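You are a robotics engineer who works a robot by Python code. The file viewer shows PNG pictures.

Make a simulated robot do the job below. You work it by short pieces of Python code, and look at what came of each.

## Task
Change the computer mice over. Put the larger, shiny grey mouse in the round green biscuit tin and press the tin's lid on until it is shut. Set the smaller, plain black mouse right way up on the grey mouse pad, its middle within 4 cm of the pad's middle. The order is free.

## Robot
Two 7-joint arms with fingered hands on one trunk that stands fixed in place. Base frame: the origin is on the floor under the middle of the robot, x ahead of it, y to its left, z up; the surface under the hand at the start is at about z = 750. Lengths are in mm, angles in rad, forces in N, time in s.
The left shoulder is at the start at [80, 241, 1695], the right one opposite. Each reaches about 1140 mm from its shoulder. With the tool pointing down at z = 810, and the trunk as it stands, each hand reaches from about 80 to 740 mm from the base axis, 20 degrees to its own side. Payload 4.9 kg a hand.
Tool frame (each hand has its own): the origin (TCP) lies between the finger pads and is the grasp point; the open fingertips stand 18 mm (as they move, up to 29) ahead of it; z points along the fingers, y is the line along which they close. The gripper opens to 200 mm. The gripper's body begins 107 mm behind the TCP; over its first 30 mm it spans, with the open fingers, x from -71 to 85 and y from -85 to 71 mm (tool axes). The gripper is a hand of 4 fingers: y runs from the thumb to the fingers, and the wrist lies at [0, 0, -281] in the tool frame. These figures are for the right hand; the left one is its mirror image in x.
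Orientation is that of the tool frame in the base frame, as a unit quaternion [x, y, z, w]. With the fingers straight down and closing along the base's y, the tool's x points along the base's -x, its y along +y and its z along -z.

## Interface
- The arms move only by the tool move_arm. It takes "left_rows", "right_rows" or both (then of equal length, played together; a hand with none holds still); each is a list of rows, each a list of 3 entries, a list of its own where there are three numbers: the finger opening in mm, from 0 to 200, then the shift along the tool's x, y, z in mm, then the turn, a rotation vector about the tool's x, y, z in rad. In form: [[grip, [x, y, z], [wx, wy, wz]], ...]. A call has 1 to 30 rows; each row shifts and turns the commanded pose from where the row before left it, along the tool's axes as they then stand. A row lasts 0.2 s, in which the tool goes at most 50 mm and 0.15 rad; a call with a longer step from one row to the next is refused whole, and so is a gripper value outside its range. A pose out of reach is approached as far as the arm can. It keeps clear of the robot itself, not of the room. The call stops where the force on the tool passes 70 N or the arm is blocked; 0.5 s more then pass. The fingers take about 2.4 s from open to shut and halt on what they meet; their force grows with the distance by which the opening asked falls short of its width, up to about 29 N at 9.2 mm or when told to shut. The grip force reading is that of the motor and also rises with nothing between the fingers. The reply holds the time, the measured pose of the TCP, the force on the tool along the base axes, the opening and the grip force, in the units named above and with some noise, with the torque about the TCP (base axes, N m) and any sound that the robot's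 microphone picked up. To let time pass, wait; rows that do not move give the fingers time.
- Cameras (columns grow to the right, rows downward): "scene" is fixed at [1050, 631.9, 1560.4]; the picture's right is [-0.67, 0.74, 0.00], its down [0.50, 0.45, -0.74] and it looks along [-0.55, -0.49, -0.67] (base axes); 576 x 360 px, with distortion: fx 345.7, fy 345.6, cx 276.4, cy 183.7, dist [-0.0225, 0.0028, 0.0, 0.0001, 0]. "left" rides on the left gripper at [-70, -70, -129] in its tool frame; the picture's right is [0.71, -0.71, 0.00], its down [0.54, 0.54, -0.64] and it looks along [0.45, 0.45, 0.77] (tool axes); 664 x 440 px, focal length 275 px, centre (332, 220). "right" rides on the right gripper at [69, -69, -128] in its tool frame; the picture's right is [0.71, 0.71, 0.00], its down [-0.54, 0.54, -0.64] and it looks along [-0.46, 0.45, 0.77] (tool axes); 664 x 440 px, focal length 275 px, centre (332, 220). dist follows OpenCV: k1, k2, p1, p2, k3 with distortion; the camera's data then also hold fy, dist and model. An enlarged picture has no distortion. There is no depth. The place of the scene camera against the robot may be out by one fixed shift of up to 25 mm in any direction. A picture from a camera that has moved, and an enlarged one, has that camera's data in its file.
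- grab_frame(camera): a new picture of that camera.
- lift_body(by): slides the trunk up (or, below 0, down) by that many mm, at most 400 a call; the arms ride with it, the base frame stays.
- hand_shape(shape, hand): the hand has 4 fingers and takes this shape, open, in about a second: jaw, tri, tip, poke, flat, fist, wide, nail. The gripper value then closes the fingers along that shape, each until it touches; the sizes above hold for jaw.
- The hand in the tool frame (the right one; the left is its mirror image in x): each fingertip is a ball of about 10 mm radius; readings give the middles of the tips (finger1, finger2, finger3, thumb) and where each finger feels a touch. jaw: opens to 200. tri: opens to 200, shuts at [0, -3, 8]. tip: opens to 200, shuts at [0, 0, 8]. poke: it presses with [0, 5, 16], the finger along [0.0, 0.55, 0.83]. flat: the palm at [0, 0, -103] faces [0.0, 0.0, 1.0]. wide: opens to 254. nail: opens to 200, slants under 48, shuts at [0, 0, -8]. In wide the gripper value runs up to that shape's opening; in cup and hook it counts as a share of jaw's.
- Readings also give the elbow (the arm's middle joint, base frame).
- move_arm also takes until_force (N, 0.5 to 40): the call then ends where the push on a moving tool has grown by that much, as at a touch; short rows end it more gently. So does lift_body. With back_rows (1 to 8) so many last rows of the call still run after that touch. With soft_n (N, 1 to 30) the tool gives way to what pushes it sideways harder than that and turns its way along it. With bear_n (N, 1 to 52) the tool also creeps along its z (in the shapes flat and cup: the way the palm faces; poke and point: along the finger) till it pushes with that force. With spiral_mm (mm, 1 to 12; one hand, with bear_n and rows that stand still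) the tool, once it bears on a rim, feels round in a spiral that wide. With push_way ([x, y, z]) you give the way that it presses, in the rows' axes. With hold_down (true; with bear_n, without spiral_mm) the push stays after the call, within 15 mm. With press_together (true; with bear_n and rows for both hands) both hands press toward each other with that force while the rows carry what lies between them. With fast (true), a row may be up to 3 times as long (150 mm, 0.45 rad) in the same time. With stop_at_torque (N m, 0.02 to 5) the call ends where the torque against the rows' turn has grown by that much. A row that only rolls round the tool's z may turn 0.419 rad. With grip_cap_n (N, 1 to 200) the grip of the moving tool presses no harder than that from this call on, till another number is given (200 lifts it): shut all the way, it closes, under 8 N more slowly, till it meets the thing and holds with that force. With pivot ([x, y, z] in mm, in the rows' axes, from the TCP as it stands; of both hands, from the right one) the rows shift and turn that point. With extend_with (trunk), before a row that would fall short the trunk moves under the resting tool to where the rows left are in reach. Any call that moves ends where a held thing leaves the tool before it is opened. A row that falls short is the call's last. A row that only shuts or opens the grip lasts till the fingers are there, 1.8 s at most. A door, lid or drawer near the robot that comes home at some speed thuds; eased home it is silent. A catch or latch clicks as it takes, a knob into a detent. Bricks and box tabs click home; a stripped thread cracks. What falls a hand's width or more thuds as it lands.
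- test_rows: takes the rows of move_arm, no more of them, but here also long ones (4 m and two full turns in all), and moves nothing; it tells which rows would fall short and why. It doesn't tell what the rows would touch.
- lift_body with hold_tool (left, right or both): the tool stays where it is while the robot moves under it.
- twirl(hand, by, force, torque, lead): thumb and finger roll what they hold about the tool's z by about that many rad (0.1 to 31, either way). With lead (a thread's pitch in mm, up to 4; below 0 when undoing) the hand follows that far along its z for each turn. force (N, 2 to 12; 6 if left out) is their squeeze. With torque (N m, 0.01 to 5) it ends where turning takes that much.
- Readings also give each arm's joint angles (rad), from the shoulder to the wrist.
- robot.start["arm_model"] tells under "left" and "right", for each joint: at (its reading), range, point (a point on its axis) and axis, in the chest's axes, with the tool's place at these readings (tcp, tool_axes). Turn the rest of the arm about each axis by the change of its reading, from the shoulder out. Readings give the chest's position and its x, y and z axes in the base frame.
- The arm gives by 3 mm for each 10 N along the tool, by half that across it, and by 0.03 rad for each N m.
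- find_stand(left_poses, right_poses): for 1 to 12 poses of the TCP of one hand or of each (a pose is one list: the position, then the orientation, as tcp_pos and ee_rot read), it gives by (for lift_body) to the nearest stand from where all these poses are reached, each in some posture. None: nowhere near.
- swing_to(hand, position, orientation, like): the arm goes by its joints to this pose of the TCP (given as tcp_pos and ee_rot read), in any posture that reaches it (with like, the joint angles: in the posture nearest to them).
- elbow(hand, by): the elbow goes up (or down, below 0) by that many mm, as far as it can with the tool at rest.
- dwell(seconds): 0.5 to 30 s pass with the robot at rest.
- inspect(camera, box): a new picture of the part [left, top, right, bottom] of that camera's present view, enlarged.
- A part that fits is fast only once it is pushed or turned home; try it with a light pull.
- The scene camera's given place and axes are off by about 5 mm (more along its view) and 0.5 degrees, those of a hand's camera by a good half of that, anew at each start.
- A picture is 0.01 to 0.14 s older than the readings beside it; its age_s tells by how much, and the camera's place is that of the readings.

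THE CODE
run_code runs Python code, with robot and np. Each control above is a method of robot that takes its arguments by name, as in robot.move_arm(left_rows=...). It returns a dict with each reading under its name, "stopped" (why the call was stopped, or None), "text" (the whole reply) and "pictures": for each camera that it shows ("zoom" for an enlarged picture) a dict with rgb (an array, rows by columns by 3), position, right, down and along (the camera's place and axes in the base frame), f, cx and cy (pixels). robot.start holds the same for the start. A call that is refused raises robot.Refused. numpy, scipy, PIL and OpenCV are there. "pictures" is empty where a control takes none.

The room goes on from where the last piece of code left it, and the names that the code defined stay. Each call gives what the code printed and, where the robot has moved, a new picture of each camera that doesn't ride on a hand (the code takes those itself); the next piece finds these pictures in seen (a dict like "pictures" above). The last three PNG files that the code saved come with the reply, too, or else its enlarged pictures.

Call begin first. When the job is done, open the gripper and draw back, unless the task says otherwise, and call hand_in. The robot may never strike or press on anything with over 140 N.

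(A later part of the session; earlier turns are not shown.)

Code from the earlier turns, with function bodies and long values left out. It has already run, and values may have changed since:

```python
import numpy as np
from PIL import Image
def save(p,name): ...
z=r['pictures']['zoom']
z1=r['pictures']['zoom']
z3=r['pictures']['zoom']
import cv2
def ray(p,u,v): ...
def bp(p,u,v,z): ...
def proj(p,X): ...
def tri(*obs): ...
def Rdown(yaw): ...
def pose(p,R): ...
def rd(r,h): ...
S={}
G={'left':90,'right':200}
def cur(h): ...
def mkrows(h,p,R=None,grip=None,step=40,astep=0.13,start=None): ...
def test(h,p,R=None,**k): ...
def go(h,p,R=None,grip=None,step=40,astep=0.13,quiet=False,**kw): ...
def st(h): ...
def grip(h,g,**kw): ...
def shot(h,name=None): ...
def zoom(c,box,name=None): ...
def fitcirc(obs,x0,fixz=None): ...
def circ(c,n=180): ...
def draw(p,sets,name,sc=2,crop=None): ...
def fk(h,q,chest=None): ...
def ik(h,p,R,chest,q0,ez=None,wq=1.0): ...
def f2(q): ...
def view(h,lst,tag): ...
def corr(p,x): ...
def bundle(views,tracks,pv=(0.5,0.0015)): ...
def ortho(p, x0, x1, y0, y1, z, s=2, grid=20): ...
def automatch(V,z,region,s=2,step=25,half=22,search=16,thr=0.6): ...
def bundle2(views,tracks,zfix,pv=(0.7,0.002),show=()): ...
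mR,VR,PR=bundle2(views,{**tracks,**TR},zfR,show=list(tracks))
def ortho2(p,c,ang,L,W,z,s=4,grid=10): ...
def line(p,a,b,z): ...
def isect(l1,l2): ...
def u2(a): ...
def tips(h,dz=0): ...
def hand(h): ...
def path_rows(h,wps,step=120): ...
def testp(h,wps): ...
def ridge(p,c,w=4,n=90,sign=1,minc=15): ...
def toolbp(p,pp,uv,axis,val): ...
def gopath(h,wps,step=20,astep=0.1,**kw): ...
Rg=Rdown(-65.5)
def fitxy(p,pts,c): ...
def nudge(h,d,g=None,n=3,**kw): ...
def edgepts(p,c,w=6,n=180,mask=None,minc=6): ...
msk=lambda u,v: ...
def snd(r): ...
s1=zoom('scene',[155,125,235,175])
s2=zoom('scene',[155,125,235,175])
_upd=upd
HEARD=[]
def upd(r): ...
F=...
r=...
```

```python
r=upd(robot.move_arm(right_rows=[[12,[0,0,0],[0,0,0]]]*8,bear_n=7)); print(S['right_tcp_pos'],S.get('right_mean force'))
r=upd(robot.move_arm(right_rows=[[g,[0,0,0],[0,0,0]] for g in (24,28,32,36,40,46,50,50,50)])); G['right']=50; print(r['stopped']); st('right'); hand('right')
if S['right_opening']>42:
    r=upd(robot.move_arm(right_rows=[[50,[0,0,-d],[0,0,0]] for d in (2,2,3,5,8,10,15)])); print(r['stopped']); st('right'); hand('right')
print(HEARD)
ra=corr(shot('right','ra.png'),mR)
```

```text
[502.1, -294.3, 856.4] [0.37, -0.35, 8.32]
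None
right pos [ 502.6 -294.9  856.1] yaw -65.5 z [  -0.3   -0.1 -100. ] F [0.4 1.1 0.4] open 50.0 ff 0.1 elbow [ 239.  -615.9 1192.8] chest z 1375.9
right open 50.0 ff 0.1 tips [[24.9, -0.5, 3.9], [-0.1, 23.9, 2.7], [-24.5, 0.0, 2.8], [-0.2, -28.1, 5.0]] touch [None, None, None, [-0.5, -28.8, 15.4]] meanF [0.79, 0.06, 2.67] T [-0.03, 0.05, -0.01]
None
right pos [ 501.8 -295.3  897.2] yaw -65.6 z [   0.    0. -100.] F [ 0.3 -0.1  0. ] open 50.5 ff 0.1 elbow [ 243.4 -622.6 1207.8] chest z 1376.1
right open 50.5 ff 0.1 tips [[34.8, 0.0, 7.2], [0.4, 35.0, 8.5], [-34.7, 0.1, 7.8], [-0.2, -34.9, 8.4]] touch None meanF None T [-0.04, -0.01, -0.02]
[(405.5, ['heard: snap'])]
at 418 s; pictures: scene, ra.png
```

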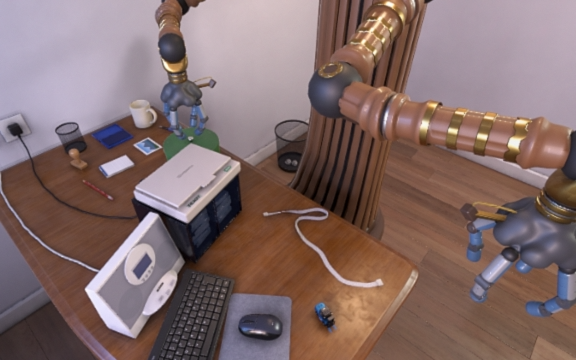

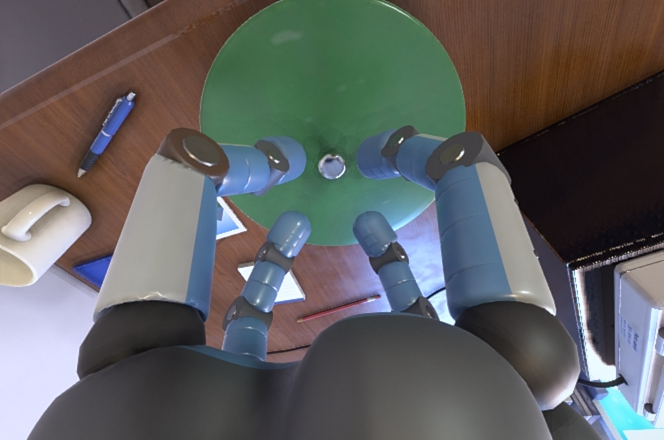

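```python
go('right',[520,-297,950],Rg,step=20)
go('right',[680,-340,1020],Rg,step=30)
grip('right',200,grip_cap_n=200); grip('left',200)
go('right',[690,-340,1020],Rdown(-150)); go('right',[700,-330,1020],Rdown(-205)); upd(robot.dwell(seconds=2))
f1=corr(zoom('right',[212,100,452,260],'f1.png'),mR)
fz=zoom('scene',[0,80,440,360])
Image.fromarray(np.vstack([cv2.resize(z3['rgb'],None,fx=1.6,fy=1.6,interpolation=cv2.INTER_CUBIC),cv2.resize(fz['rgb'],None,fx=1.6,fy=1.6,interpolation=cv2.INTER_CUBIC)])).save('o.png')
a=zoom('scene',[200,250,360,360]); b=zoom('scene',[90,110,260,230])
Image.fromarray(np.vstack([np.hstack([z1['rgb'],a['rgb']]),np.hstack([z['rgb'],b['rgb']])])).save('o2.png')
print(HEARD); st('right'); st('left')
```

```text
right pos [ 520.5 -296.6  948.3] yaw -65.5 z [   0.    0. -100.] F [-0.1 -0.2 -0.2] open 50.5 ff 0.0 elbow [ 262.3 -625.7 1232.5] chest z 1375.1
right pos [ 681.8 -338.8 1017.5] yaw -65.5 z [  -0.3   -0.1 -100. ] F [ 0.  -0.7 -0.6] open 50.5 ff 0.0 elbow [ 345.1 -593.1 1290.2] chest z 1375.1
right pos [ 690.1 -340.6 1022.3] yaw -150.1 z [  -0.4    0.1 -100. ] F [-0.2 -0.2 -0.5] open 199.2 ff 0.1 elbow [ 348.8 -579.3 1255.6] chest z 1375.4
right pos [ 700.  -329.3 1020.9] yaw 154.9 z [   0.     0.2 -100. ] F [0.4 0.  0.6] open 199.2 ff 0.1 elbow [ 359.6 -561.4 1228. ] chest z 1374.0
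[(405.5, ['heard: snap'])]
right pos [ 700.  -329.3 1020.9] yaw 155.2 z [   0.2   -0.  -100. ] F [-0.5 -0.2  0.5] open 199.2 ff 0.1 elbow [ 359.6 -561.4 1228. ] chest z 1374.0
left pos [ 519.5  700.8 1011.6] yaw -19.8 z [  -0.4    0.3 -100. ] F [-0.5  0.5  0.1] open 199.4 ff 0.0 elbow [ 505.8  289.3 1241.9] chest z 1374.0
at 432 s; pictures: scene, f1.png, o.png, o2.png
```

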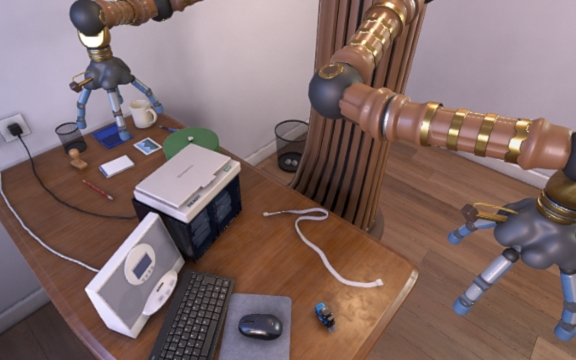

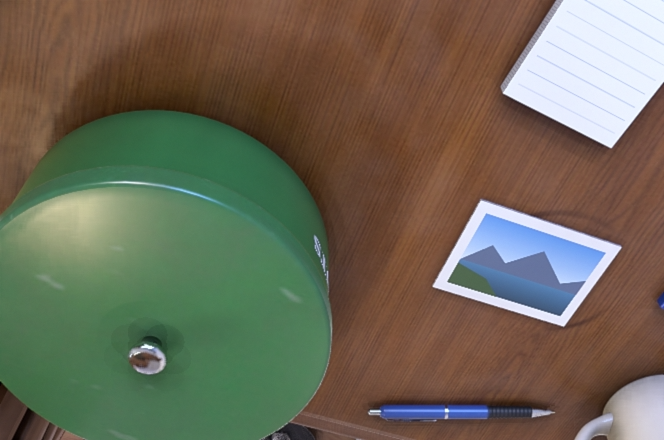

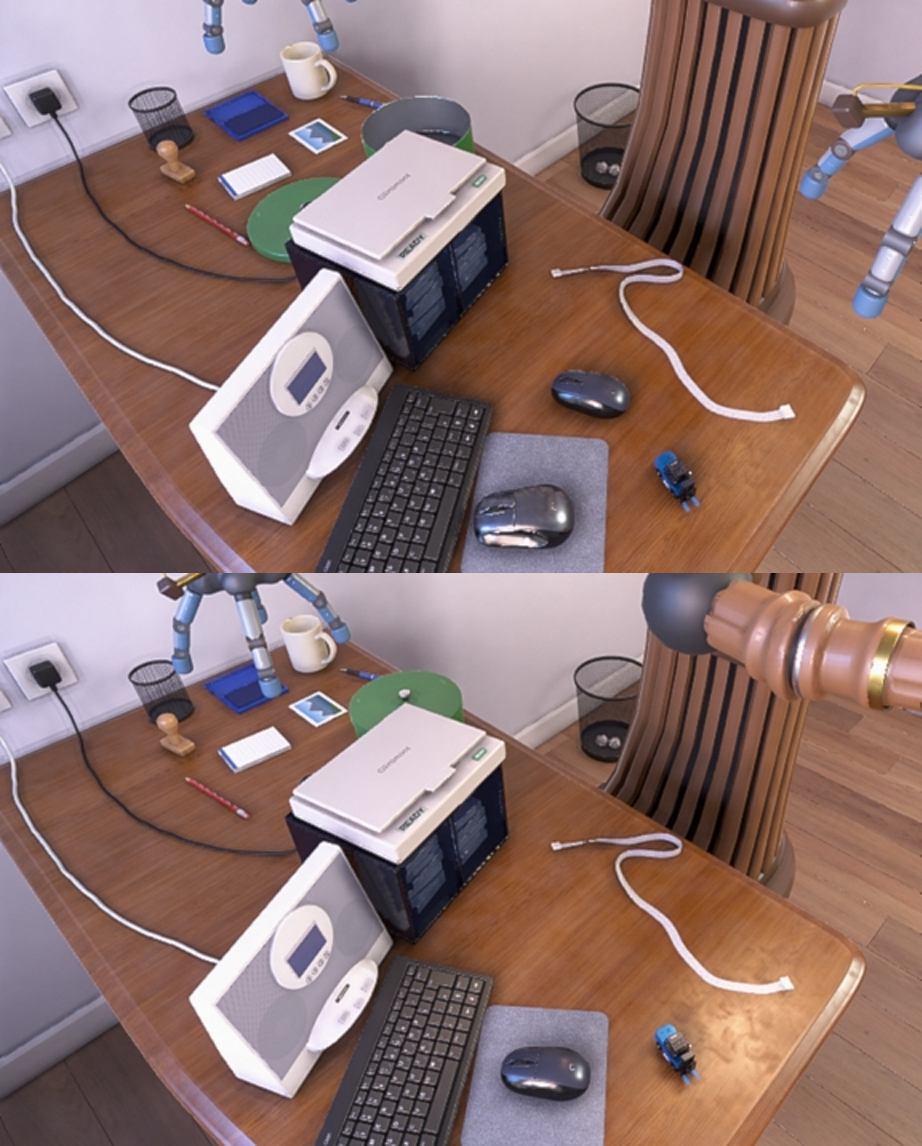

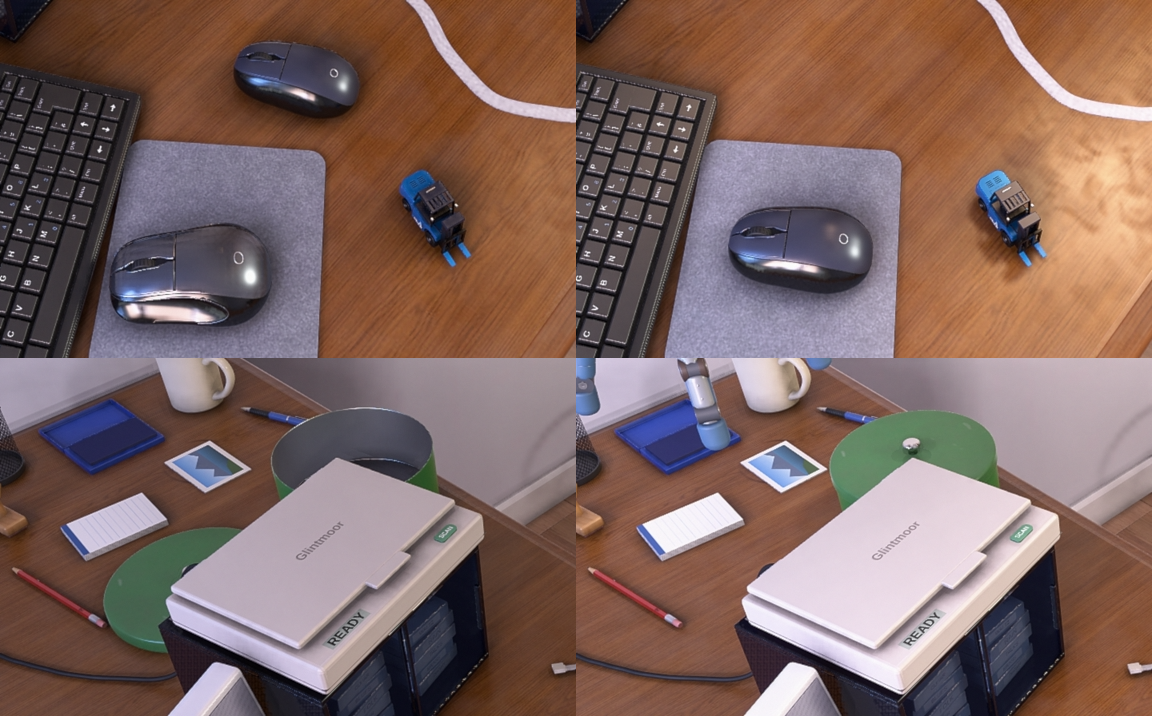

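Request:
hand_in()

```text
Handed in.
```

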